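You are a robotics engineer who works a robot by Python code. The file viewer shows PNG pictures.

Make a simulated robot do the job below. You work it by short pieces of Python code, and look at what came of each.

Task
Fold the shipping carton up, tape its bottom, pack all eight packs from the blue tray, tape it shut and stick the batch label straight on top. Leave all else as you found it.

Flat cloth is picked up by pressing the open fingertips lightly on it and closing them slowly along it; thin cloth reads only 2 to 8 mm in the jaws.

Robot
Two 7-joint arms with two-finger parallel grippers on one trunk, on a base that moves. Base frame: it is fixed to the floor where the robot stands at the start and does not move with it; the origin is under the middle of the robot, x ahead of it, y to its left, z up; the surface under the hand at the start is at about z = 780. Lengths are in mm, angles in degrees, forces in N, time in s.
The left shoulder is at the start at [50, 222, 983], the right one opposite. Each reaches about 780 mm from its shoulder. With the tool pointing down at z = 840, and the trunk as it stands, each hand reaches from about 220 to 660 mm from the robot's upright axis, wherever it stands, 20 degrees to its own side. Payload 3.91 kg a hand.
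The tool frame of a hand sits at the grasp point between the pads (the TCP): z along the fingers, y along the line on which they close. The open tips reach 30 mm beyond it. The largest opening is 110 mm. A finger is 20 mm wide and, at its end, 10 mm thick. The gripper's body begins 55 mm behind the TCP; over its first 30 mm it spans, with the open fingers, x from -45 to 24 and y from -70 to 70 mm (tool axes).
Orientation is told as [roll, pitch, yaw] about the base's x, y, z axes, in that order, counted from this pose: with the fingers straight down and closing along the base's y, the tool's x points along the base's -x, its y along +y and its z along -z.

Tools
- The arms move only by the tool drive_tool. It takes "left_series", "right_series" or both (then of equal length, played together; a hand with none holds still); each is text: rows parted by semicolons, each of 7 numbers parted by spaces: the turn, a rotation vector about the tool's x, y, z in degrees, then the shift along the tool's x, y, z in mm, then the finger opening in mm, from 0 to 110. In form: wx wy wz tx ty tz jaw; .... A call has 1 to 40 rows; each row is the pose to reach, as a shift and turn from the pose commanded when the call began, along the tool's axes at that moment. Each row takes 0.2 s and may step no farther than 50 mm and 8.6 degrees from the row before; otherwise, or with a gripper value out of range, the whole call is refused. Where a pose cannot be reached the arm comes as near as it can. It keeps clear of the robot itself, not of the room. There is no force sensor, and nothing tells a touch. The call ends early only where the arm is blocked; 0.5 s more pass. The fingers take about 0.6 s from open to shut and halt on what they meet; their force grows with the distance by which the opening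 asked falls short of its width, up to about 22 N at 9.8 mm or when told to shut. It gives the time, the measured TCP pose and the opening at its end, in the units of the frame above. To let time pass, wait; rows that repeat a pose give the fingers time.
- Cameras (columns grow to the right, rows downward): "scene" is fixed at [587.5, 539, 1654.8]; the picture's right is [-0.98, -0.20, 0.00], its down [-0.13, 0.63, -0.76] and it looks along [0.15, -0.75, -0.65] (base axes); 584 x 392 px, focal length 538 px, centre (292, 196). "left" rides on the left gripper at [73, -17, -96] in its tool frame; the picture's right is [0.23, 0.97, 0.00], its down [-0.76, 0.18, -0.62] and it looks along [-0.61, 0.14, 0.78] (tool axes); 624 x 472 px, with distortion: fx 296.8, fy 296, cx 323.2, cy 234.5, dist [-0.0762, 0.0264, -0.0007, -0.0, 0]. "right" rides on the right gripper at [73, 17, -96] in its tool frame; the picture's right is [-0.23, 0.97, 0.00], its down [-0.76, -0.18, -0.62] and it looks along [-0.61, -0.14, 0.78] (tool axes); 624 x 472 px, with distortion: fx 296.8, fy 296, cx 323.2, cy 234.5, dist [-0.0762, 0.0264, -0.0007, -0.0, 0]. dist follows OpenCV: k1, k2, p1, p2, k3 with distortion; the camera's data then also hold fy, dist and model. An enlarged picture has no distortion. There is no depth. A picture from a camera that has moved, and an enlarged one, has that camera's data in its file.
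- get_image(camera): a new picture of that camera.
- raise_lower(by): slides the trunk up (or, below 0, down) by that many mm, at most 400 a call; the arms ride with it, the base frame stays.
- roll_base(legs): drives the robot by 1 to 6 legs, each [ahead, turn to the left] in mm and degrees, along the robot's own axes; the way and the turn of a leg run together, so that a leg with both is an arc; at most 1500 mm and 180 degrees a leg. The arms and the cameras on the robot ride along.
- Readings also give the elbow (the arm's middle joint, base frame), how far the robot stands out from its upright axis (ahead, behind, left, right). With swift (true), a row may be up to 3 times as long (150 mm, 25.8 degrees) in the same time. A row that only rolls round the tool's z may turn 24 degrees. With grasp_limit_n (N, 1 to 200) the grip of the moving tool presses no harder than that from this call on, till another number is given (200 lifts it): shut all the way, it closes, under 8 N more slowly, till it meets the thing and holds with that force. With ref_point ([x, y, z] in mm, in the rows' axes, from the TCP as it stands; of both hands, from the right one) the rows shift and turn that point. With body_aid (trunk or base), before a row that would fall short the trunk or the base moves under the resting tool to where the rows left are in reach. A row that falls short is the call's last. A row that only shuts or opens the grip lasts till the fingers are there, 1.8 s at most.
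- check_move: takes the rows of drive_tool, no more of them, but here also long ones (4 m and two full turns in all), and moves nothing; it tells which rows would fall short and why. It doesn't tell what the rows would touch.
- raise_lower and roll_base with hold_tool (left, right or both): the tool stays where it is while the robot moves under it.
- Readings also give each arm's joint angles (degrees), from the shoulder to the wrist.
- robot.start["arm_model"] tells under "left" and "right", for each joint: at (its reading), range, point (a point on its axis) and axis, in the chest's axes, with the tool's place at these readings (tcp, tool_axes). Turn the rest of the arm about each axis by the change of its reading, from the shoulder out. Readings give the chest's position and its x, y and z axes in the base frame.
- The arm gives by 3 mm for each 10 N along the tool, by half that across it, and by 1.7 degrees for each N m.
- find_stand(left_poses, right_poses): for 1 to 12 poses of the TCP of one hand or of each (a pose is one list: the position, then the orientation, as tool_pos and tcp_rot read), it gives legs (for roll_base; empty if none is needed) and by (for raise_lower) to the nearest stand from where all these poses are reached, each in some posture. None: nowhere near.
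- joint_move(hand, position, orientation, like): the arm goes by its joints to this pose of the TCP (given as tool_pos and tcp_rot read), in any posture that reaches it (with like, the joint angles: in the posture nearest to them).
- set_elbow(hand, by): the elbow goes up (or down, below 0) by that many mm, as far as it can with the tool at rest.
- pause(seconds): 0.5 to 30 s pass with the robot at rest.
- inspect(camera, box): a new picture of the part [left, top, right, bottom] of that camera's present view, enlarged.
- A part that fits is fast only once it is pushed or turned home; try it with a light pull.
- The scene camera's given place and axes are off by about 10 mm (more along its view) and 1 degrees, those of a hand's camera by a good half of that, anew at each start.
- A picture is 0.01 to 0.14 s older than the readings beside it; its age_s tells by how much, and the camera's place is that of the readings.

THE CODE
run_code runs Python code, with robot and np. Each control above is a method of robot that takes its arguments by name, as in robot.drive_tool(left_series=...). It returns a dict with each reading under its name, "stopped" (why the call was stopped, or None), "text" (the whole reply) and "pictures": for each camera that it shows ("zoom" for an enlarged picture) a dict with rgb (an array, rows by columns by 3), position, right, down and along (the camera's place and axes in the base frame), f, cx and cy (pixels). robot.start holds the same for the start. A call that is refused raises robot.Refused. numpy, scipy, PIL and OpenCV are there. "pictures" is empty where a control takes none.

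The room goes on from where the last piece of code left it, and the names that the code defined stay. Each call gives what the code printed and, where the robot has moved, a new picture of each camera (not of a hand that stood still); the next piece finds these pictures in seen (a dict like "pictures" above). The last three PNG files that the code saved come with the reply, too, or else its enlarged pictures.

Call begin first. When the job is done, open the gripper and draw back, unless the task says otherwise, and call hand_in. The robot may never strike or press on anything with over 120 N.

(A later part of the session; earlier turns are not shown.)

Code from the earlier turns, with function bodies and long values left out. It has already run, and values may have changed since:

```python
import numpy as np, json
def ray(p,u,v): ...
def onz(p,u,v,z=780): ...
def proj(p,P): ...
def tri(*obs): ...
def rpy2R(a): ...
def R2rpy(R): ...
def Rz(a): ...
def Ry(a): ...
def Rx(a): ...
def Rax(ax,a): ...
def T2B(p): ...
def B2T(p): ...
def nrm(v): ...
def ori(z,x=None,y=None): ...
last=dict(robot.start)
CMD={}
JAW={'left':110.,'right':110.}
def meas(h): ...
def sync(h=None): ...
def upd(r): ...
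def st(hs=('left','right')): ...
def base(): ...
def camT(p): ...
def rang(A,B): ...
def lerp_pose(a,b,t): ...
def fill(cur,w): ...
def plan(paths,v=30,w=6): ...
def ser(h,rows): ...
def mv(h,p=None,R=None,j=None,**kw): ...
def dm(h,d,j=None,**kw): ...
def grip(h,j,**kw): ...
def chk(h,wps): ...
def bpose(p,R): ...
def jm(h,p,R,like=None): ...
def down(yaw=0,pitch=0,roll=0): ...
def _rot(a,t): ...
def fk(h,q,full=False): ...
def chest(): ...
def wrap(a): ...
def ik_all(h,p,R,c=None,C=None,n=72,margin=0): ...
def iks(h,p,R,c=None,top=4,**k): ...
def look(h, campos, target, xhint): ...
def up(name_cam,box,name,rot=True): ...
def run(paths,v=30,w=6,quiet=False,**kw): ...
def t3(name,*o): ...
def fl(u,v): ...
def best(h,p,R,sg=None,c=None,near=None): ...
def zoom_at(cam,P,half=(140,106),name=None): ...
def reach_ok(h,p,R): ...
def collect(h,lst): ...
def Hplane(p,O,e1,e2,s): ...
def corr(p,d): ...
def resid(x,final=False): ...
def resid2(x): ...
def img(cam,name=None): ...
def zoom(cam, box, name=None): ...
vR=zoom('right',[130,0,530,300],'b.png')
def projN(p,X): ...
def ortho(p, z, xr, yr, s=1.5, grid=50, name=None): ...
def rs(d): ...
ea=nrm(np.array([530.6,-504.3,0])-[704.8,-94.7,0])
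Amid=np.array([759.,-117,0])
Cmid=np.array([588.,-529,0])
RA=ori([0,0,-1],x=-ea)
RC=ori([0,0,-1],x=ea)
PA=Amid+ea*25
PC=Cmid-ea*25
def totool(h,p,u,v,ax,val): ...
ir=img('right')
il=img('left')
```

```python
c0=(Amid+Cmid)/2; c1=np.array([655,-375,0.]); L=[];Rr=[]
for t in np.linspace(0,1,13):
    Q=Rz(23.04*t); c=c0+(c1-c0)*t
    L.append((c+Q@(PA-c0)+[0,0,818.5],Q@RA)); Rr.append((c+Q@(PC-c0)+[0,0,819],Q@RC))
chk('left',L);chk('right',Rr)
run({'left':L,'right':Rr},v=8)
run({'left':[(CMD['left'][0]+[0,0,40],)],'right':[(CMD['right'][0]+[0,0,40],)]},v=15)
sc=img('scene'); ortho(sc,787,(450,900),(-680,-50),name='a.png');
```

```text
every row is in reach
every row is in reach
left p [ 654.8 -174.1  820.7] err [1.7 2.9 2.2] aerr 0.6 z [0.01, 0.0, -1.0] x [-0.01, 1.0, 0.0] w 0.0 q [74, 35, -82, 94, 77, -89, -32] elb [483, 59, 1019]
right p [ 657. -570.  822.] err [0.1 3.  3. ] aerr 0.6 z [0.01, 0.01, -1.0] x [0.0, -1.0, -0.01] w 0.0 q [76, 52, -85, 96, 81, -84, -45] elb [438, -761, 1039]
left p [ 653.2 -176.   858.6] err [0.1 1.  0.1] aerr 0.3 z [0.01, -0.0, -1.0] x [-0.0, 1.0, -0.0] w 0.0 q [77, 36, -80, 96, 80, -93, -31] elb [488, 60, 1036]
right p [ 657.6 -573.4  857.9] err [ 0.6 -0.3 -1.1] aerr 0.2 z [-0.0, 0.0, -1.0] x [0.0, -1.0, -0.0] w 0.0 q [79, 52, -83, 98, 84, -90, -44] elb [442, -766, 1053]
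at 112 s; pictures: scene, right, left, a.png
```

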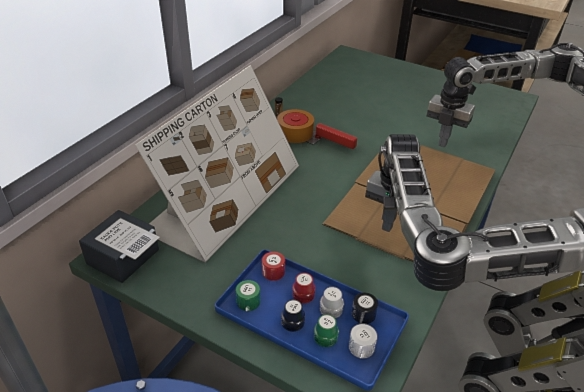

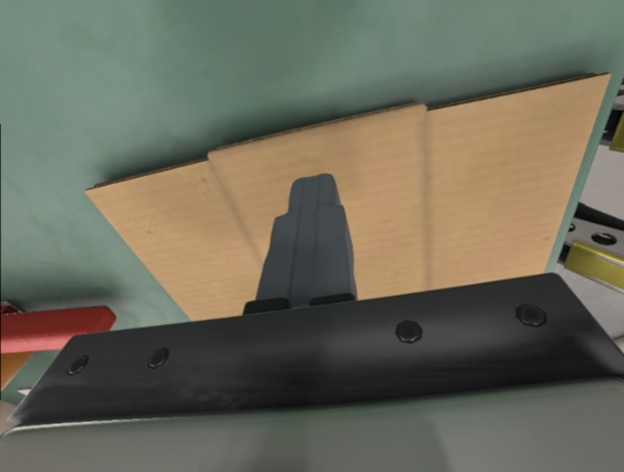

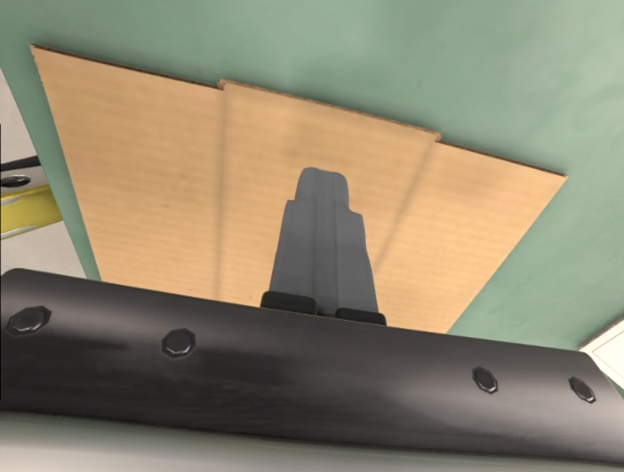

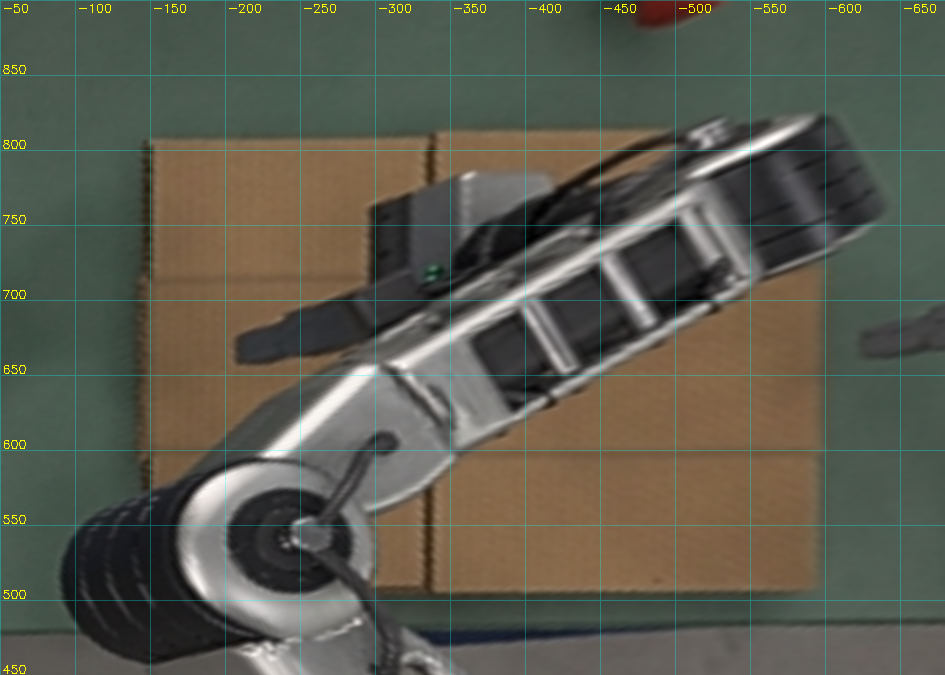

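```python
ir=img('right'); il=img('left')
print(onz(ir,425,103,783),onz(ir,208,152,783),onz(il,220,80,783),onz(il,440,133,783))
RA=ori([0,0,-1],x=[0,1,0]); RC=ori([0,0,-1],x=[0,-1,0])
run({'left':[([655,-130,850],RA),([655,-130,822],)],'right':[([657,-617,850],RC),([657,-617,822],)]},v=10)
for z in (818,815,812,810):
    run({'left':[([655,-130,z],)],'right':[([657,-617,z],)]},v=10,quiet=True)
    print(z, meas('left')[0], meas('right')[0], last['chest position'][2])
run({'left':[([655,-130,820],)],'right':[([657,-617,820],)]},v=10)
```

```text
[ 591.4 -592.5  783. ] [ 720.6 -592.2  783. ] [ 594.6 -149.8  783. ] [ 715.5 -148.8  783. ]
left p [ 655.5 -130.   821.1] err [ 0.5  0.  -0.9] aerr 0.2 z [0.0, -0.0, -1.0] x [-0.0, 1.0, -0.0] w 0.0 q [73, 42, -81, 96, 77, -89, -38] elb [462, 89, 1021]
right p [ 657.2 -617.   820. ] err [ 0.2  0.  -2. ] aerr 0.2 z [-0.0, 0.0, -1.0] x [0.0, -1.0, -0.0] w 0.0 q [74, 57, -83, 94, 81, -84, -52] elb [422, -778, 1040]
818 [ 656.2 -129.2  817.1] [ 657.3 -616.7  816.4] 1087.0
815 [ 655.5 -128.9  814.6] [ 658.  -618.1  812.1] 1088.4
812 [ 656.5 -130.7  810.4] [ 657.1 -616.4  810.4] 1088.3
810 [ 653.9 -128.9  811. ] [ 657.1 -616.4  810.4] 1088.4
left p [ 656.  -128.1  819. ] err [ 1.   1.9 -1. ] aerr 0.2 z [0.0, -0.0, -1.0] x [-0.0, 1.0, -0.0] w 0.0 q [73, 42, -82, 96, 77, -88, -37] elb [464, 86, 1022]
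right p [ 656.9 -616.7  816.3] err [-0.1  0.3 -3.7] aerr 0.1 z [0.0, 0.0, -1.0] x [-0.0, -1.0, -0.0] w 0.0 q [76, 57, -86, 95, 82, -83, -51] elb [420, -776, 1045]
at 118 s; pictures: scene, right, left
```

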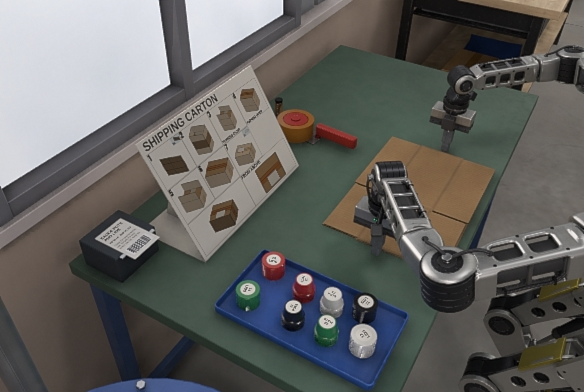

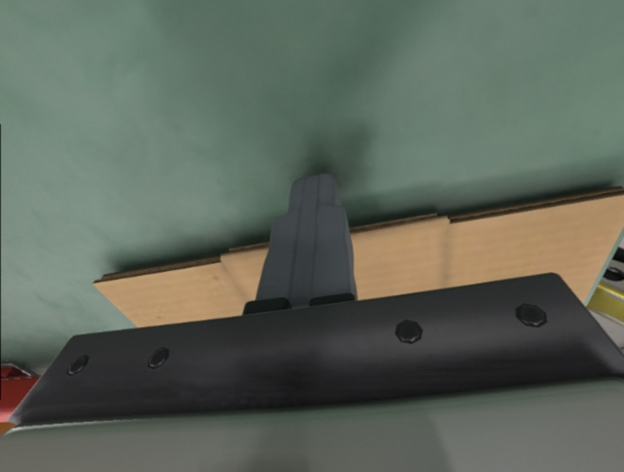

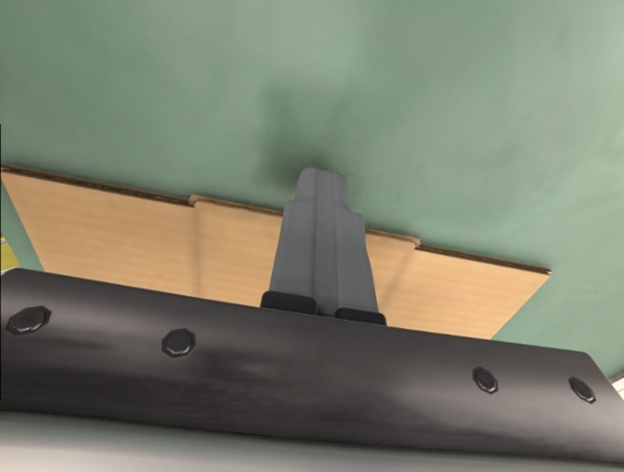

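```python
YB=-415.5
def Cp(th,pre=2.5): return np.array([655,YB-178*np.cos(np.radians(th))-11+pre,811.5+178*(np.sin(np.radians(th))-np.sin(np.radians(1.5)))])
run({'left':[([655,-132,812],),([655,-140,812],)],'right':[([655,-612,812],),(Cp(1.5),)]},v=4)
run({'right':[(Cp(t),) for t in (3,5,7,9,11,14)]},v=10)
st('left'); zoom('scene',[310,110,510,260],'a.png');
```

```text
left p [ 655.5 -139.6  810.3] err [ 0.5  0.4 -1.7] aerr 0.2 z [0.0, -0.0, -1.0] x [-0.0, 1.0, -0.0] w 0.0 q [72, 40, -82, 95, 76, -87, -36] elb [469, 79, 1016]
right p [ 655.8 -601.1  810.1] err [ 0.8  0.8 -1.4] aerr 0.2 z [0.0, 0.0, -1.0] x [-0.0, -1.0, -0.0] w 0.0 q [75, 55, -86, 95, 81, -82, -49] elb [425, -775, 1042]
right p [ 653.8 -597.5  847.9] err [-1.2 -0.7 -2. ] aerr 0.2 z [0.0, 0.0, -1.0] x [-0.0, -1.0, -0.0] w 0.0 q [79, 56, -84, 97, 83, -88, -48] elb [429, -775, 1054]
left p [ 655.7 -139.4  810.4] err [ 0.7  0.6 -1.6] aerr 0.2 z [0.0, -0.0, -1.0] x [-0.0, 1.0, -0.0] w 0.0 q [72, 40, -82, 95, 76, -87, -36] elb [469, 79, 1016]
at 121 s; pictures: scene, right, left, a.png
```

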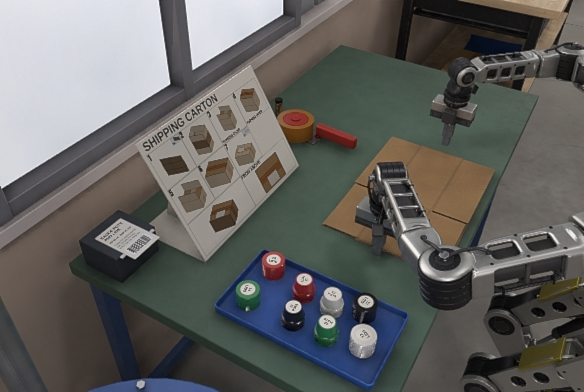

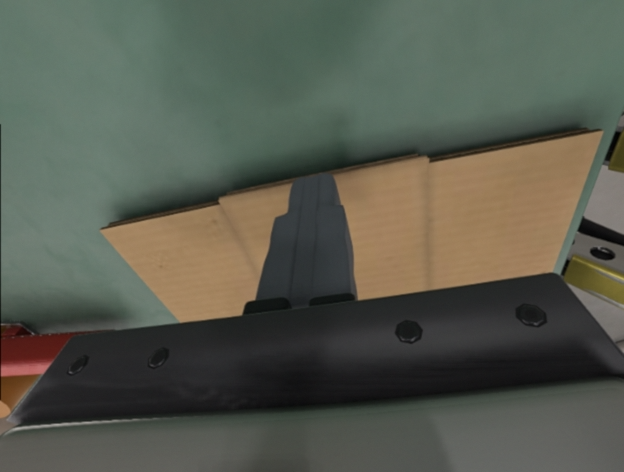

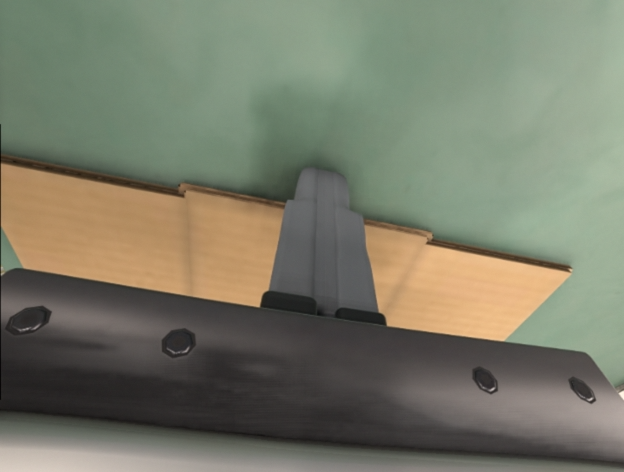

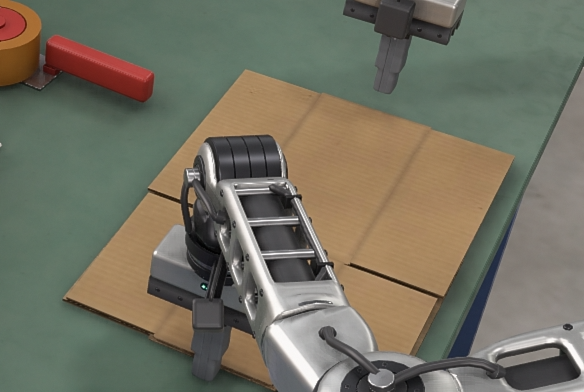

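```python
ir=img('right'); il=img('left')
print(onz(ir,428,156,789),onz(ir,218,199,789),onz(il,185,191,786),onz(il,428,240,786))
run({'right':[([655,-612,850],),([655,-612,812.5],),([655,-603,812.5],)]},v=10)
for y in (-600,-597,-594):
    run({'right':[([655,y,812.5],)]},v=4,quiet=True); print(y,meas('right')[0],meas('left')[0])
zoom('right',[200,150,480,300],'a.png'); zoom('left',[160,130,450,290],'b.png'); zoom('scene',[310,110,510,260],'c.png');
```

```text
[ 593.2 -590.8  789. ] [ 720.5 -589.8  789. ] [ 597.8 -148.6  786. ] [ 714.  -149.3  786. ]
right p [ 654.9 -601.4  809.6] err [-0.1  1.6 -2.9] aerr 0.1 z [0.0, 0.0, -1.0] x [-0.0, -1.0, -0.0] w 0.0 q [74, 55, -85, 95, 80, -83, -49] elb [427, -773, 1038]
-600 [ 654.5 -599.2  809.4] [ 655.8 -139.5  810.4]
-597 [ 655.4 -597.4  810.1] [ 656.  -138.   809.6]
-594 [ 655.1 -597.3  809.1] [ 656.  -136.3  810.4]
at 124 s; pictures: scene, right, a.png, b.png, c.png
```

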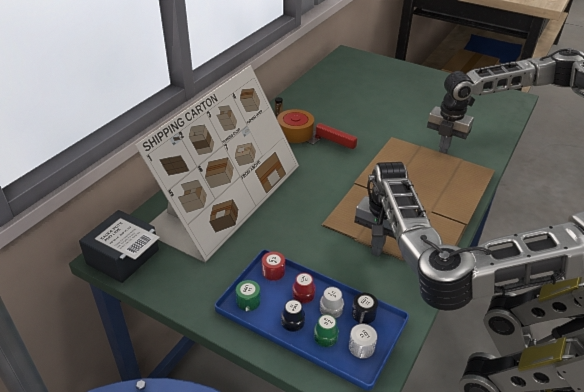

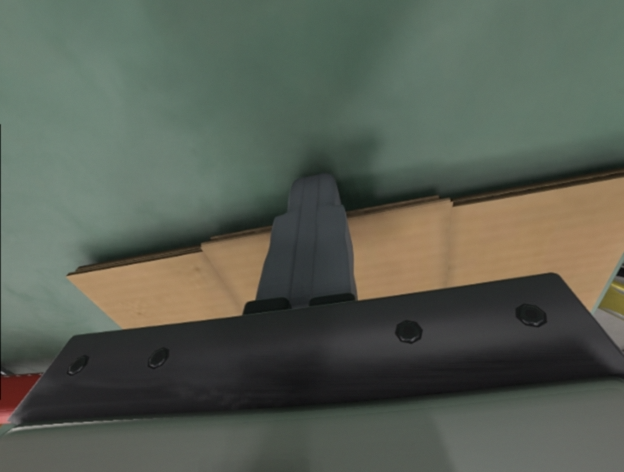

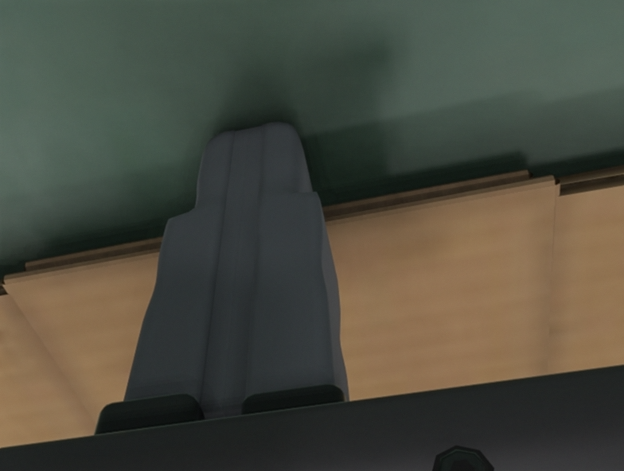

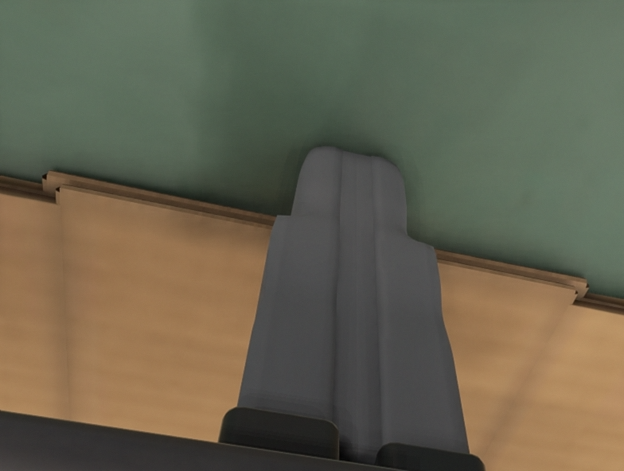

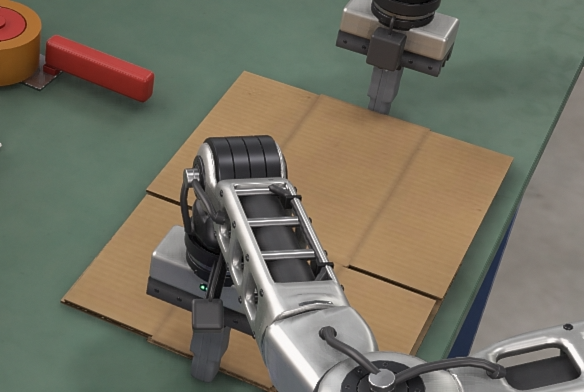

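```python
def Cp(th,y0=-594): return np.array([655,y0+178*(1-np.cos(np.radians(th))),812.5+178*(np.sin(np.radians(th))-np.sin(np.radians(1.5)))])
for t in (4,7,10,14):
    run({'right':[(Cp(t),)]},v=5,quiet=True); print(t,meas('right')[0]-CMD['right'][0],meas('left')[0]-CMD['left'][0])
zoom('scene',[310,110,510,260],'c.png');
```

```text
4 [-0.5 -3.3 -3.1] [ 1.1  4.2 -1.6]
7 [-1.7 -3.7 -1.9] [ 1.1  4.2 -2.9]
10 [-0.7 -3.8 -2.7] [ 1.   4.4 -2.9]
14 [ 0.3 -3.7 -2.1] [ 1.3  3.7 -1.3]
at 127 s; pictures: scene, right, c.png
```

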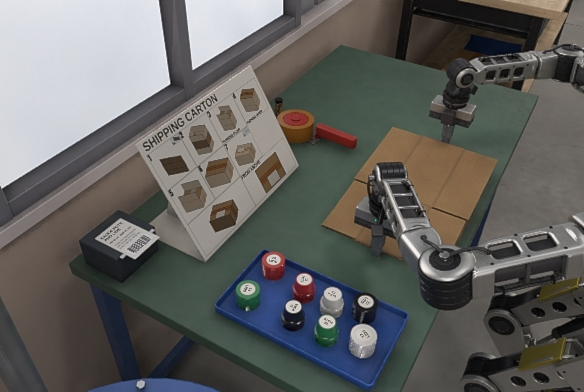

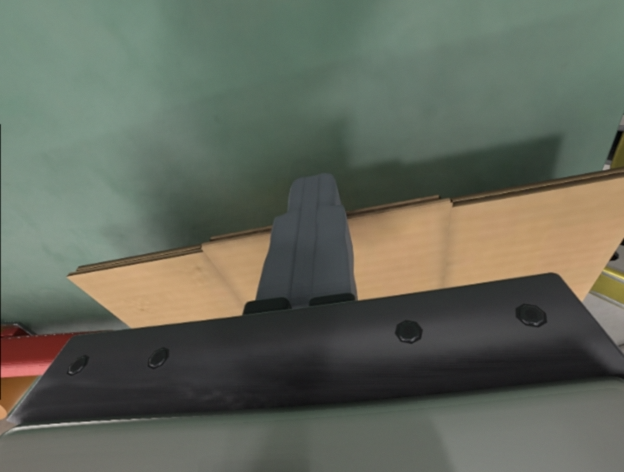

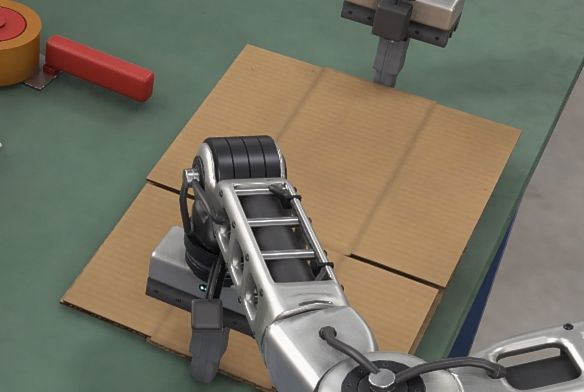

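```python
for t in (17,20,24):
    run({'right':[(Cp(t),)]},v=5,quiet=True); e=meas('right')[0]-CMD['right'][0]; print(t,e,meas('left')[0]-CMD['left'][0])
    if e[1]<-6.5: break
zoom('scene',[310,110,510,260],'c.png');
```

```text
17 [ 0.8 -3.7 -2.4] [ 1.5  4.8 -1.7]
20 [ 0.4 -3.5 -2.4] [ 1.6  4.9 -1.7]
24 [-0.1 -3.7 -2.8] [ 0.9  3.9 -2.6]
at 131 s; pictures: scene, right, c.png
```

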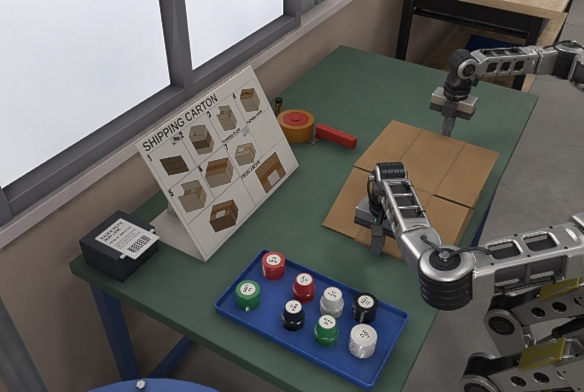

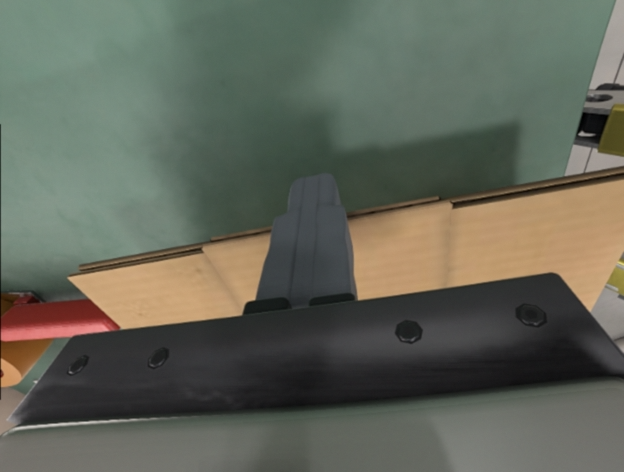

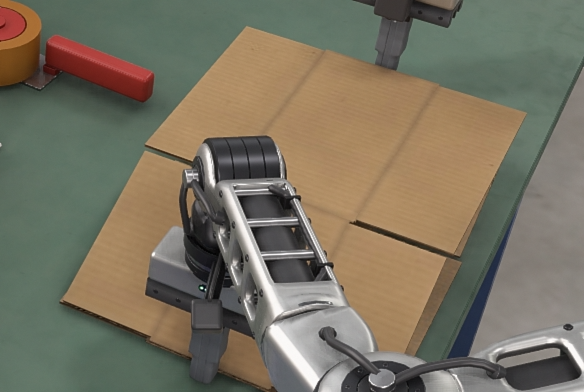

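```python
def onplane(p,u,v,ax,val):
    o,d=ray(p,u,v); return o+d*(val-o[ax])/d[ax]
sc=zoom('scene',[310,110,510,260])
print(onplane(sc,353,222,0,597),onplane(sc,447,256,0,509),onplane(sc,146,150,0,804),onplane(sc,61,301,0,804),onplane(sc,526,113,0,505),onplane(sc,248,26,0,808))
for t in (30,37,45):
    run({'right':[(Cp(t),)]},v=6,quiet=True); e=meas('right')[0]-CMD['right'][0]; print(t,e,meas('left')[0]-CMD['left'][0])
    if e[1]<-6.5: break
zoom('scene',[310,90,510,260],'c.png');
```

```text
[ 597.  -315.9  850.6] [ 509.  -315.2  850.2] [ 804.  -306.7  857.1] [ 804.  -141.6  788. ] [ 505.  -562.5  859.9] [ 808.  -568.9  858.6]
30 [ 0.2 -4.2 -2.3] [ 0.9  3.9 -2.6]
37 [-1.  -2.8 -0.6] [ 0.9  4.  -2.6]
45 [-0.7 -0.7 -1.1] [ 0.8  4.  -2.6]
at 135 s; pictures: scene, right, c.png
```

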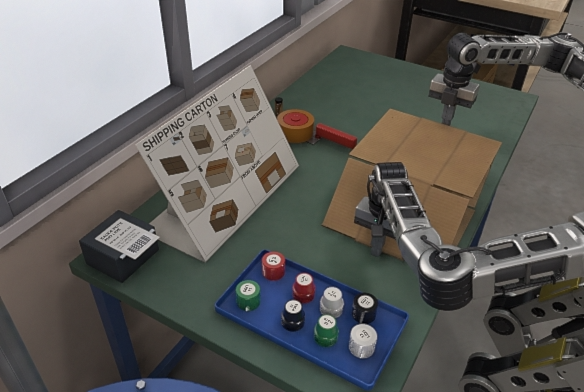

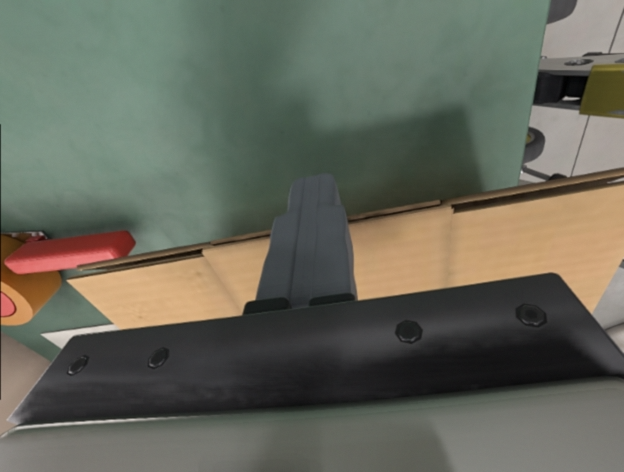

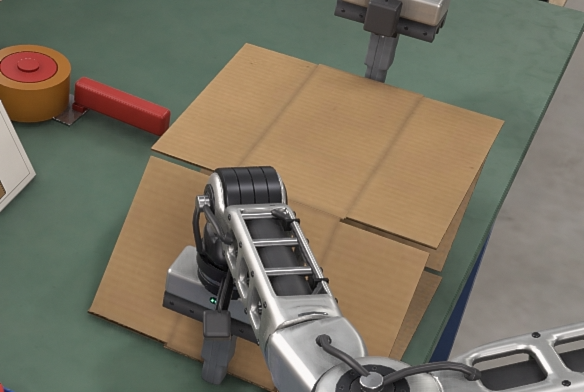

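```python
run({'left':[(CMD['left'][0]+[0,-50,0.5],)],'right':[(CMD['right'][0]+[0,-50,0],)]},v=6)
def tipose(tip,R,off=(0,0,30)): return np.array(tip,float)-R@np.array(off,float)
def Apose(lean,yA=-199.):
    R=Rx(-lean)@RA   # top of the tool leans to +Y
    s,c=np.sin(np.radians(lean)),np.cos(np.radians(lean))
    h=782+19*s
    return tipose([655,yA-(h-786)*0.5*(h>786),h],R,(-10,0,30)),R
print(Apose(0),Apose(20),Apose(35))
run({'left':[Apose(l,-200) for l in (5,10,15,20)]},v=6,w=3)
for t in (52,60,70):
    run({'right':[(Cp(t,-644),)]},v=6,quiet=True); e=meas('right')[0]-CMD['right'][0]; print(t,e,meas('left')[0]-CMD['left'][0])
zoom('scene',[310,70,520,250],'c.png');
```

```text
left p [ 657.4 -186.4  811.1] err [ 2.4  3.6 -1.4] aerr 0.4 z [-0.0, 0.0, -1.0] x [-0.01, 1.0, 0.0] w 0.0 q [73, 33, -82, 92, 75, -89, -31] elb [492, 47, 1013]
right p [ 654.6 -592.   932.6] err [-0.4 -0.2 -1.1] aerr 0.2 z [-0.0, -0.0, -1.0] x [0.0, -1.0, 0.0] w 0.0 q [86, 55, -78, 98, 89, -99, -47] elb [434, -772, 1080]
(array([ 655., -189.,  812.]), array([[ 0.,  1.,  0.],
       [ 1.,  0.,  0.],
       [ 0.,  0., -1.]])) (array([ 655. , -180.6,  813.3]), array([[ 0. ,  1. ,  0. ],
       [ 0.9,  0. , -0.3],
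       [-0.3,  0. , -0.9]])) (array([ 655. , -177.1,  811.7]), array([[ 0. ,  1. ,  0. ],
       [ 0.8,  0. , -0.6],
       [-0.6,  0. , -0.8]]))
left p [ 655.3 -178.6  812.7] err [ 0.3  2.9 -0.6] aerr 0.6 z [-0.0, -0.34, -0.94] x [-0.01, 0.94, -0.34] w 0.0 q [65, 42, -74, 94, 85, -76, -42] elb [454, 89, 994]
52 [-0.3 -0.1 -2.1] [ 0.3  2.5 -0.5]
60 [-0.3 -0.8 -1.2] [ 2.4  2.  -2.2]
70 [ 0.4  0.6 -2.2] [ 2.7  1.6 -1.9]
at 143 s; pictures: scene, right, left, c.png
```

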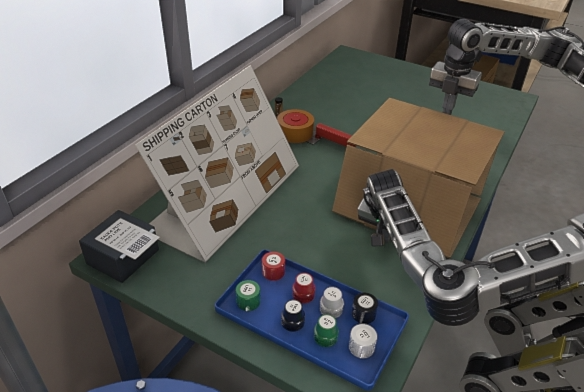

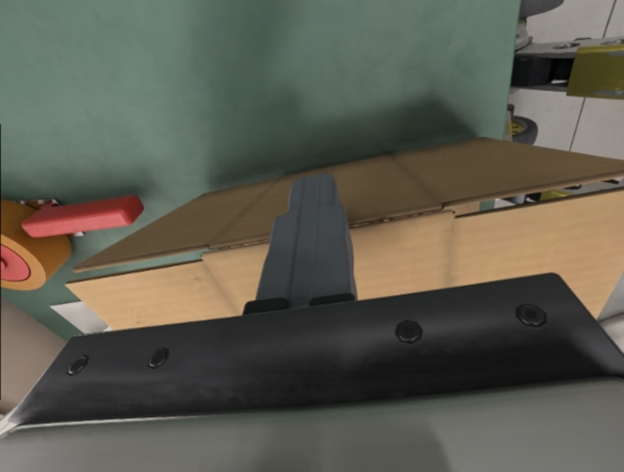

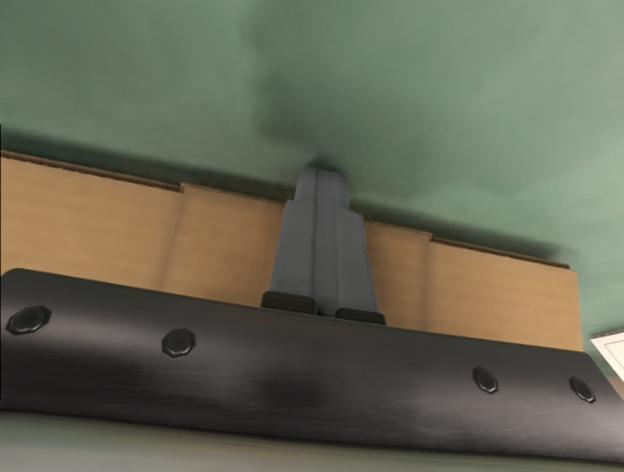

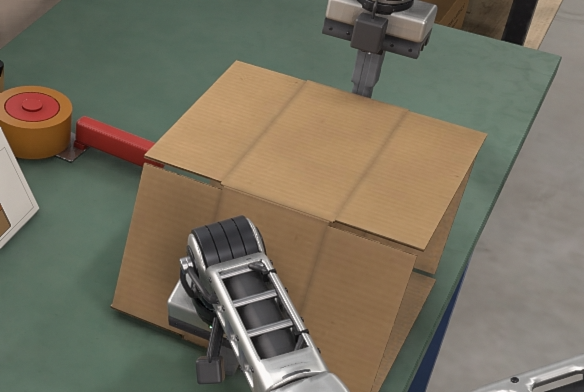

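```python
def Apose(lean,yA=-200.,k=0.3):
    R=Rx(-lean)@RA; h=782.5+19*np.sin(np.radians(lean))
    return tipose([655,yA-(h-786)*k,h],R,(-10,0,30)),R
run({'left':[Apose(l) for l in (25,30,35,40,45)]},v=6,w=3)
def Cpose(th,tilt=0,dep=6):
    c=np.array([655,-634+178*(1-np.cos(np.radians(th))),784+178*np.sin(np.radians(th))])
    R=Rx(-tilt)@RC
    return tipose(c,R,(-10,0,30-dep)),R
print(Cpose(70)[0],CMD['right'][0])
run({'right':[Cpose(74,5,8),Cpose(78,10,10),Cpose(82,15,12),Cpose(86,18,14),Cpose(90,20,16)]},v=6,w=3)
st('left');zoom('scene',[310,70,520,250],'c.png');
```

```text
left p [ 656.2 -173.   807.4] err [ 1.2  1.7 -2.7] aerr 0.2 z [0.0, -0.7, -0.71] x [-0.0, 0.71, -0.7] w 0.0 q [52, 48, -63, 89, 105, -64, -66] elb [409, 111, 970]
[ 655.  -526.9  975.3] [ 655.  -526.9  975.1]
right p [ 654.1 -460.6  975.8] err [-0.9  0.  -2.8] aerr 0.0 z [0.0, -0.34, -0.94] x [0.0, -0.94, 0.34] w 0.0 q [107, 24, -101, 91, 96, -104, -26] elb [512, -648, 1170]
left p [ 656.2 -172.9  807.4] err [ 1.2  1.8 -2.7] aerr 0.3 z [0.0, -0.7, -0.71] x [-0.0, 0.71, -0.7] w 0.0 q [52, 48, -64, 89, 106, -63, -66] elb [411, 110, 972]
at 148 s; pictures: scene, right, left, c.png
```

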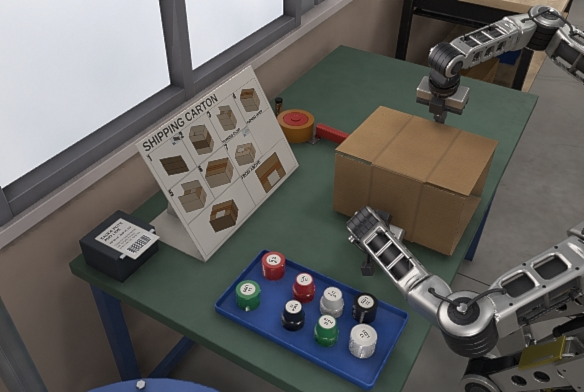

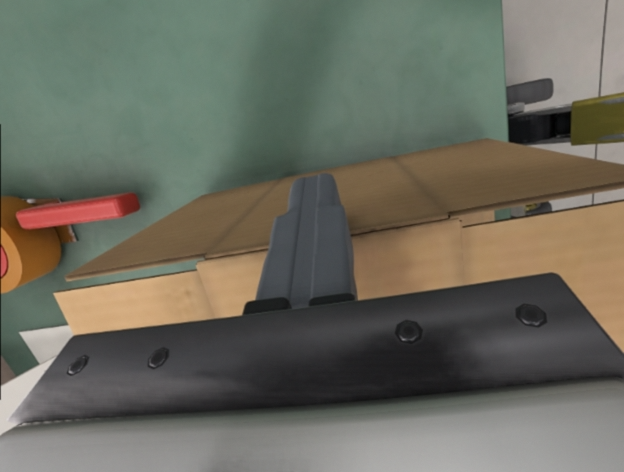

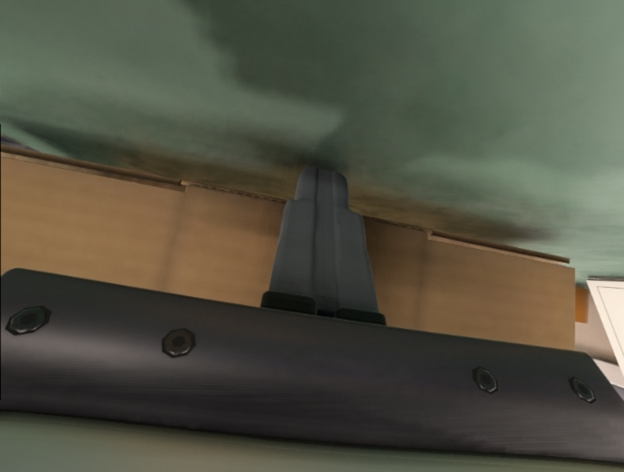

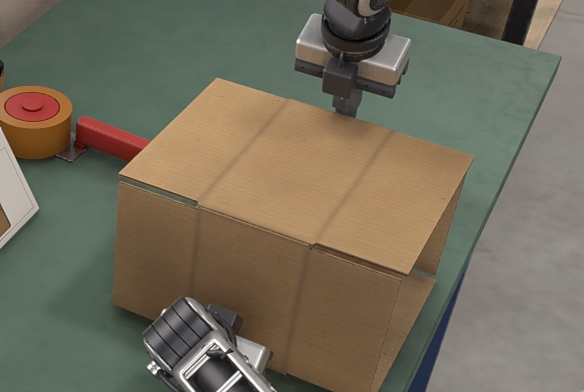

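```python
run({'right':[Cpose(t,20,16) for t in (95,100,105,110)]},v=6,w=3)
st('left'); s1=zoom('scene',[310,70,520,250],'a.png')
upd(robot.pause(seconds=3))
run({'right':[Cpose(t,20,16) for t in (105,100,95,90,85,80)]},v=8,w=3)
s2=zoom('scene',[310,70,520,250],'b.png')
```

```text
right p [ 655.7 -400.2  965.8] err [ 0.7 -0.5 -2. ] aerr 0.3 z [0.0, -0.35, -0.94] x [-0.0, -0.94, 0.35] w 0.0 q [105, 14, -101, 83, 98, -103, -23] elb [530, -595, 1167]
left p [ 656.2 -171.9  808.7] err [ 1.2  2.8 -1.4] aerr 0.3 z [0.0, -0.71, -0.71] x [-0.0, 0.71, -0.71] w 0.0 q [52, 48, -63, 89, 106, -63, -66] elb [412, 113, 971]
right p [ 655.4 -493.3  973.3] err [ 0.4 -1.8 -2.6] aerr 0.1 z [0.0, -0.34, -0.94] x [-0.0, -0.94, 0.34] w 0.0 q [108, 30, -103, 93, 96, -103, -29] elb [502, -673, 1168]
at 157 s; pictures: scene, right, a.png, b.png
```

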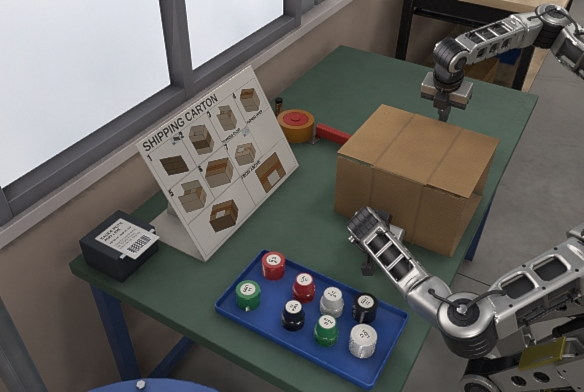

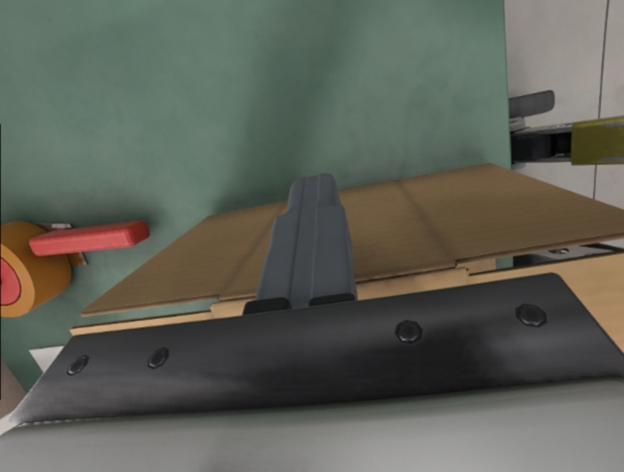

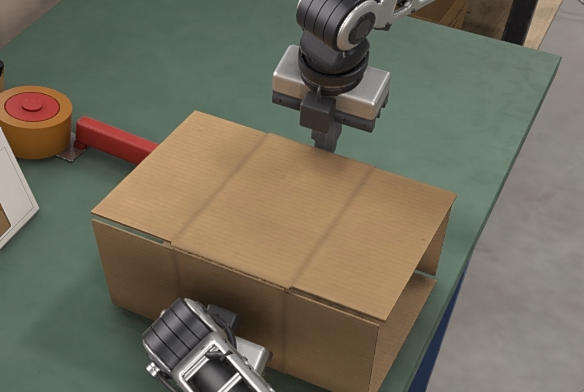

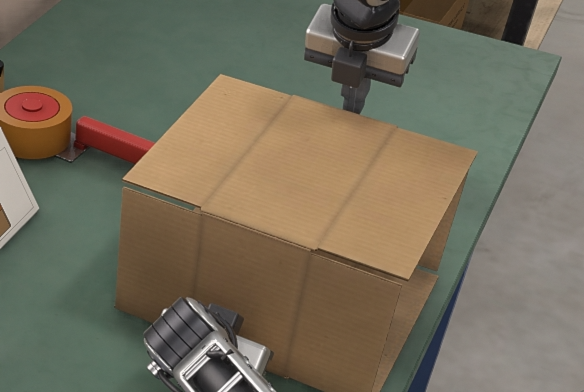

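```python
for uv in [(123,180),(412,279),(476,150),(220,74)]: print(onz(s2,*uv,961))
print(onz(s2,115,307,782),onz(s2,438,275,783))
run({'left':[(CMD['left'][0]+[0,25,25],),(CMD['left'][0]+[0,40,130],)],'right':[(CMD['right'][0]+[0,-25,10],),(CMD['right'][0]+[0,-60,60],)]},v=15)
s3=zoom('scene',[310,70,520,270],'a.png')
```

```text
[ 807.7 -206.4  961. ]
[ 500.  -207.3  961. ]
[ 505.6 -463.1  961. ]
[ 810.2 -464.3  961. ]
[ 806.1 -209.4  782. ] [ 504.7 -463.4  783. ]
left p [ 656.  -133.1  938.8] err [ 1.   1.6 -1.3] aerr 0.1 z [0.0, -0.71, -0.71] x [-0.0, 0.71, -0.71] w 0.0 q [63, 55, -56, 94, 113, -77, -58] elb [407, 139, 1020]
right p [ 653.3 -549.7 1033.4] err [-1.7  1.8 -2.5] aerr 0.0 z [0.0, -0.34, -0.94] x [0.0, -0.94, 0.34] w 0.0 q [120, 37, -110, 94, 101, -104, -38] elb [466, -704, 1213]
at 160 s; pictures: scene, right, left, a.png
```

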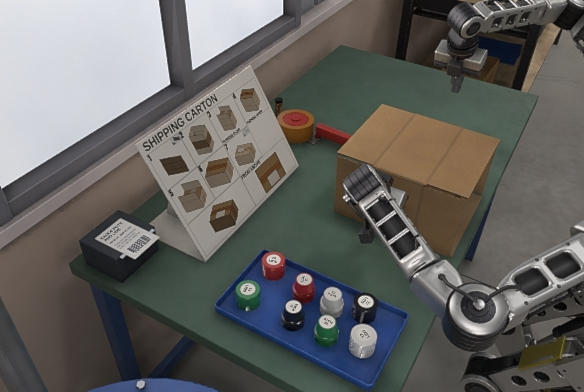

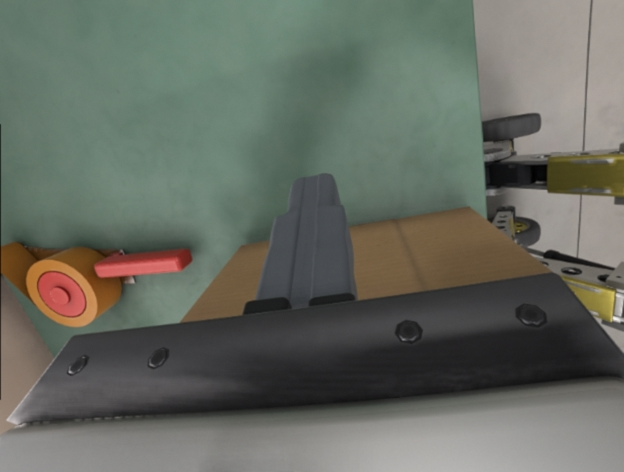

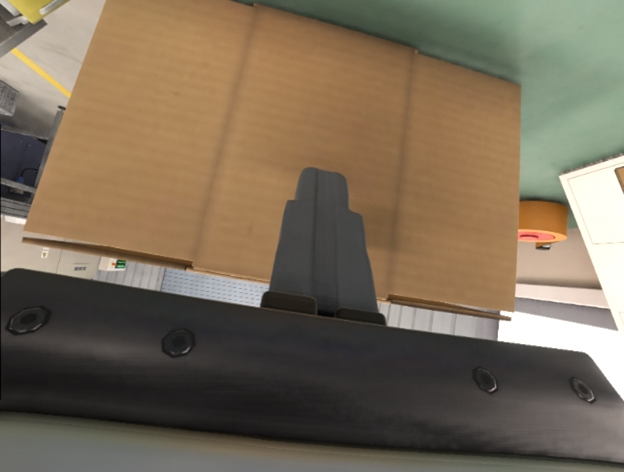

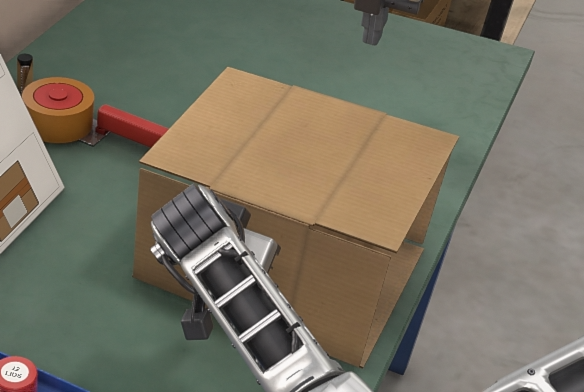

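```python
def path_margin(h,poses,c=None,C=None,step=35,n=48,sg=None):
    prev=None; hist=[]
    for p,R in poses:
        o=ik_all(h,p,R,c,C,n=n)
        if sg: o=[x for x in o if x[1][5]*sg>=-5]
        if not o: return -1,None
        Q=np.array([x[1] for x in o]); M=np.array([x[0] for x in o])
        if prev is None: V=M; bp=None
        else:
            D=np.abs(Q[:,None]-prev[0][None]).max(2); S=np.where(D<step,prev[1][None]-D*1e-3,-1); bp=S.argmax(1); V=np.minimum(M,S.max(1))
        prev=(Q,V); hist.append((Q,bp))
    i=prev[1].argmax(); v=prev[1][i]; qs=[]
    for Q,bp in hist[::-1]:
        qs.append(Q[i]); 
        if bp is not None: i=bp[i]
    return v,np.array(qs[::-1])
def standpath(xs,cend=(650,-335)):
    out={'left':[],'right':[]}
    for a in np.linspace(0,90,10):
        Q=Ry(a); cz=780+152.5*np.sin(np.radians(a))+90.5*np.cos(np.radians(a))+15
        cc=np.array([655+(cend[0]-655)*a/90,-335+(cend[1]+335)*a/90,cz])
        for h,s in (('left',1),('right',-1)):
            out[h].append((cc+Q@np.array([-124,131.5*s,0]),Q@ori([1,0,0],x=[0,0,xs])))
    return out
for xs in (1,-1):
    P=standpath(xs)
    for bx in (60,130,193):
        for cz in (1087,1160,1235):
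            c=np.array([bx,-321,cz]); m,q=path_margin('right',P['right'],c)
            print(xs,bx,cz,round(m),None if q is None else (np.round(q[0]).astype(int).tolist(),np.round(q[-1]).astype(int).tolist()))
```

```text
1 60 1087 10 ([60, 45, -102, 123, -39, -85, -75], [114, 8, -112, 34, 118, -100, -156])
1 60 1160 15 ([50, 41, -102, 110, -48, -82, -68], [107, 14, -106, 46, 110, -93, -150])
1 60 1235 20 ([21, 35, -73, 95, -68, -64, -68], [94, 17, -92, 51, 93, -91, -146])
1 130 1087 -1 None
1 130 1160 1 ([43, 44, -105, 120, -56, -91, -72], [93, 27, -75, 76, 89, -106, -131])
1 130 1235 7 ([13, 38, -74, 104, -74, -70, -70], [84, 29, -76, 79, 83, -100, -131])
1 193 1087 -1 None
1 193 1160 -1 None
1 193 1235 -1 None
-1 60 1087 10 ([60, 45, -102, 123, -39, -85, 105], [114, 8, -112, 34, 118, -100, 24])
-1 60 1160 15 ([50, 41, -102, 110, -48, -82, 112], [107, 14, -106, 46, 110, -93, 30])
-1 60 1235 20 ([21, 35, -73, 95, -68, -64, 112], [94, 17, -92, 51, 93, -91, 34])
-1 130 1087 -1 None
-1 130 1160 1 ([43, 44, -105, 120, -56, -91, 108], [93, 27, -75, 76, 89, -106, 49])
-1 130 1235 7 ([13, 38, -74, 104, -74, -70, 110], [84, 29, -76, 79, 83, -100, 49])
-1 193 1087 -1 None
-1 193 1160 -1 None
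-1 193 1235 -1 None
at 160 s; pictures: none, as the robot has not moved
```

```python
upd(robot.raise_lower(by=145)); upd(robot.roll_base(legs=[[-135,0]])); sync(); base()
RH=ori([1,0,0],x=[0,0,1])
P=standpath(1)
QS={}
for h in ('left','right'):
    pre=[(P[h][0][0]+[-70,0,-15],RH)]
    m,q=path_margin(h,pre+P[h]); QS[h]=q; print(h,m); print(np.round(q).astype(int))
```

```text
base T [  57.8 -323.1] hd 0.5 chest [  53.9 -322.8 1238.7] trunk [-480.0, 2.0] out [522.0, 293.0, 529.0, 456.0] t 163.6
left 23.61337801258703
[[   8   30  -68   97  -79  -65  -71]
 [  17   28  -67   91  -72  -59  -72]
 [  43   36  -92  107  -40  -75  -77]
 [  76   34 -117  117  -10  -83  -67]
 [  80   38 -107  120    9  -79  -79]
 [  81   39  -95  118   28  -78  -92]
 [  80   37  -84  111   44  -81 -105]
 [  79   32  -75  100   55  -87 -117]
 [  83   27  -75   86   66  -90 -125]
 [  89   21  -83   69   80  -90 -134]
 [  95   10  -97   44   98  -89 -147]]
right 20.965677391419305
[[  12   36  -74   99  -75  -70  -67]
 [  22   34  -73   93  -68  -64  -67]
 [  51   41 -101  109  -37  -78  -70]
 [  78   40 -120  119  -12  -81  -65]
 [  73   46 -100  123    6  -77  -84]
 [  74   45  -87  121   26  -78  -98]
 [  73   42  -76  114   42  -83 -110]
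 [  73   37  -67  103   53  -90 -121]
 [  78   32  -67   89   63  -94 -128]
 [  86   26  -77   72   76  -93 -135]
 [  93   17  -92   49   93  -91 -147]]
at 164 s; pictures: scene, right, left
```

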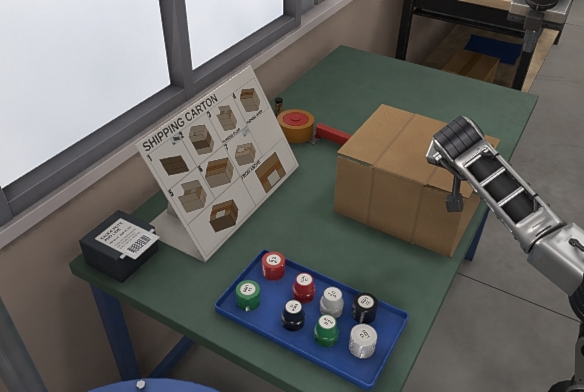

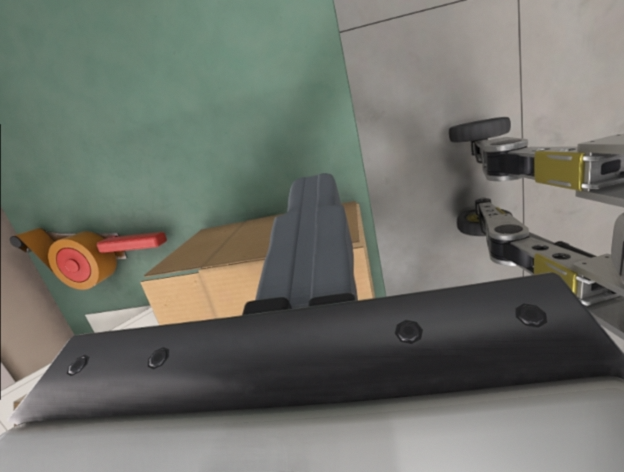

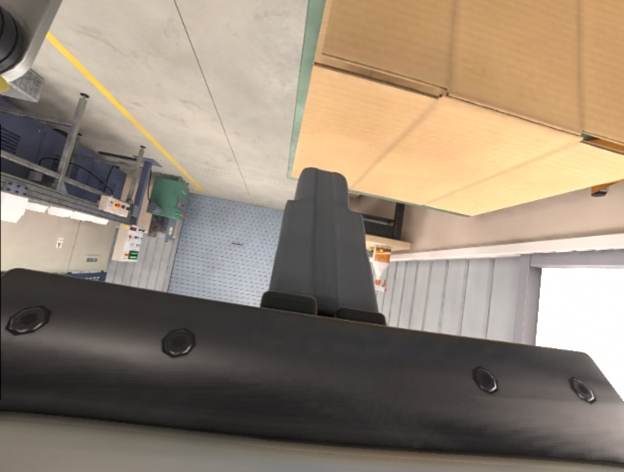

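```python
for h,y in (('left',-170),('right',-490)):
    poses=[(np.array([540,y,1080.]),Ry(15)@RH),(np.array([470,y,1040.]),Ry(15)@RH),(np.array([455,y,960.]),Ry(5)@RH),(P[h][0][0]+[-76,0,-15],RH)]
    m,q=path_margin(h,poses,sg=-1); print(h,m); print(np.round(q).astype(int)); QS[h]=(poses,q)
```

```text
left 6.090245095522218
[[  94   43 -120  129   -3  -83  -69]
 [  83   43 -123  138  -15  -96  -67]
 [  73   32 -138  122  -33 -106  -53]
 [  50   25 -126   98  -47 -101  -53]]
right 4.470126692390799
[[  96   47 -123  131   -4  -81  -67]
 [  85   48 -127  139  -17  -94  -66]
 [  74   35 -141  124  -35 -106  -51]
 [  60   22 -141  100  -36 -109  -42]]
at 164 s; pictures: none, as the robot has not moved
```

```python
for h,y in (('left',-150),('right',-500)):
    yy=P[h][0][0][1]
    poses=[(np.array([480,y,1050.]),Ry(55)@RH),(np.array([450,y,980.]),Ry(45)@RH),(np.array([445,y,920.]),Ry(30)@RH),(np.array([445,(y+yy)/2,885.]),Ry(15)@RH),(np.array([455,yy,870.]),RH)]
    m,q=path_margin(h,poses+P[h],sg=-1); print(h,m); print(np.round(q[:6]).astype(int)); QS[h]=(poses,q)
for h in ('left','right'):
    poses,q=QS[h]; jm(h,*poses[0],like=q[0]); JAW[h]=0
    chk(h,poses[1:]+[(P[h][0][0]-[0,0,15],RH)]+P[h])
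```

```text
left 6.927522861169989
[[  69   52  -75  132   45  -88 -105]
 [  72   54 -104  137   17  -80  -85]
 [  77   41 -134  128  -13  -86  -57]
 [  66   29 -137  114  -28  -99  -49]
 [  55   22 -133   98  -41 -105  -49]
 [  62   21 -131   91  -35  -94  -46]]
right 5.820333354554787
[[  69   55  -75  133   46  -88 -105]
 [  73   56 -104  138   16  -80  -84]
 [  78   43 -135  129  -14  -86  -56]
 [  66   32 -138  115  -30  -99  -48]
 [  56   26 -135  100  -42 -105  -46]
 [  63   25 -133   93  -36  -94  -43]]
left p [ 479.5 -150.4 1051. ] err [-0.5 -0.4  1. ] aerr 0.1 z [0.58, -0.0, -0.82] x [0.82, -0.0, 0.58] w 0.0 q [70, 52, -76, 132, 46, -88, -104] elb [292, 124, 1172]
every row is in reach
right p [ 479.9 -499.8 1049.3] err [-0.1  0.2 -0.7] aerr 0.1 z [0.57, -0.0, -0.82] x [0.82, 0.0, 0.57] w 0.0 q [68, 55, -74, 133, 45, -88, -105] elb [287, -775, 1176]
every row is in reach
at 168 s; pictures: scene, right, left
```

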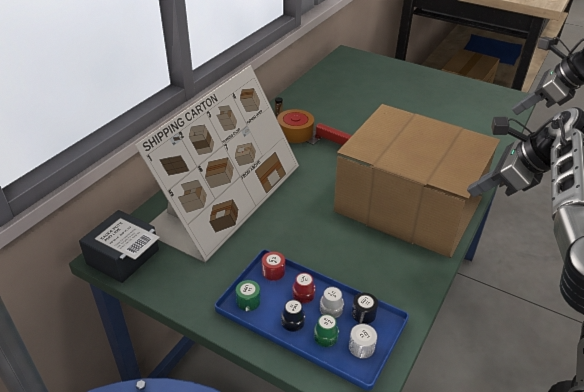

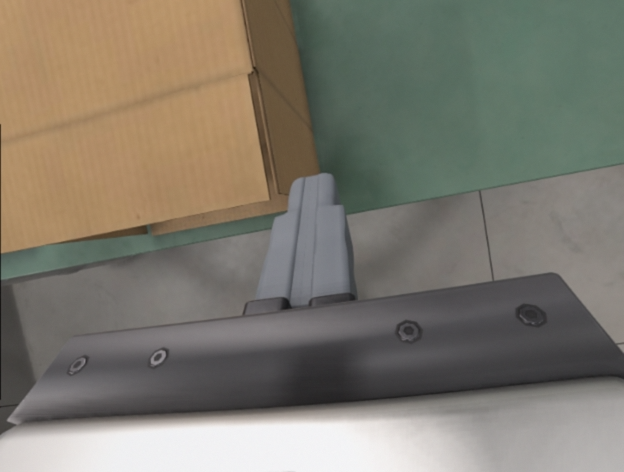

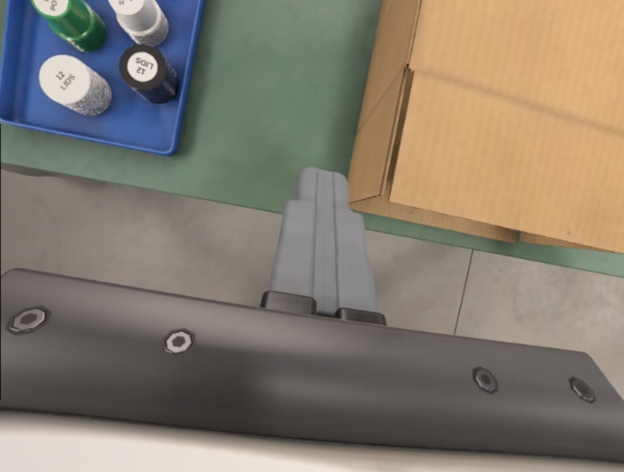

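```python
zoom('right',[40,170,320,280],'a.png')
run({h:[(p,R,50) for p,R in QS[h][0][1:]] for h in ('left','right')},v=20,w=4)
```

```text
left p [ 454.7 -203.5  869.3] err [-0.3  0.  -0.7] aerr 0.1 z [1.0, 0.0, 0.0] x [-0.0, 0.0, 1.0] w 50.2 q [32, 32, -101, 97, -63, -86, -63] elb [233, 41, 1012]
right p [ 453.2 -465.7  870.8] err [-1.8  0.8  0.8] aerr 0.3 z [1.0, 0.0, 0.01] x [-0.01, 0.0, 1.0] w 50.5 q [30, 38, -99, 100, -65, -85, -62] elb [230, -706, 1022]
at 172 s; pictures: scene, right, left, a.png
```

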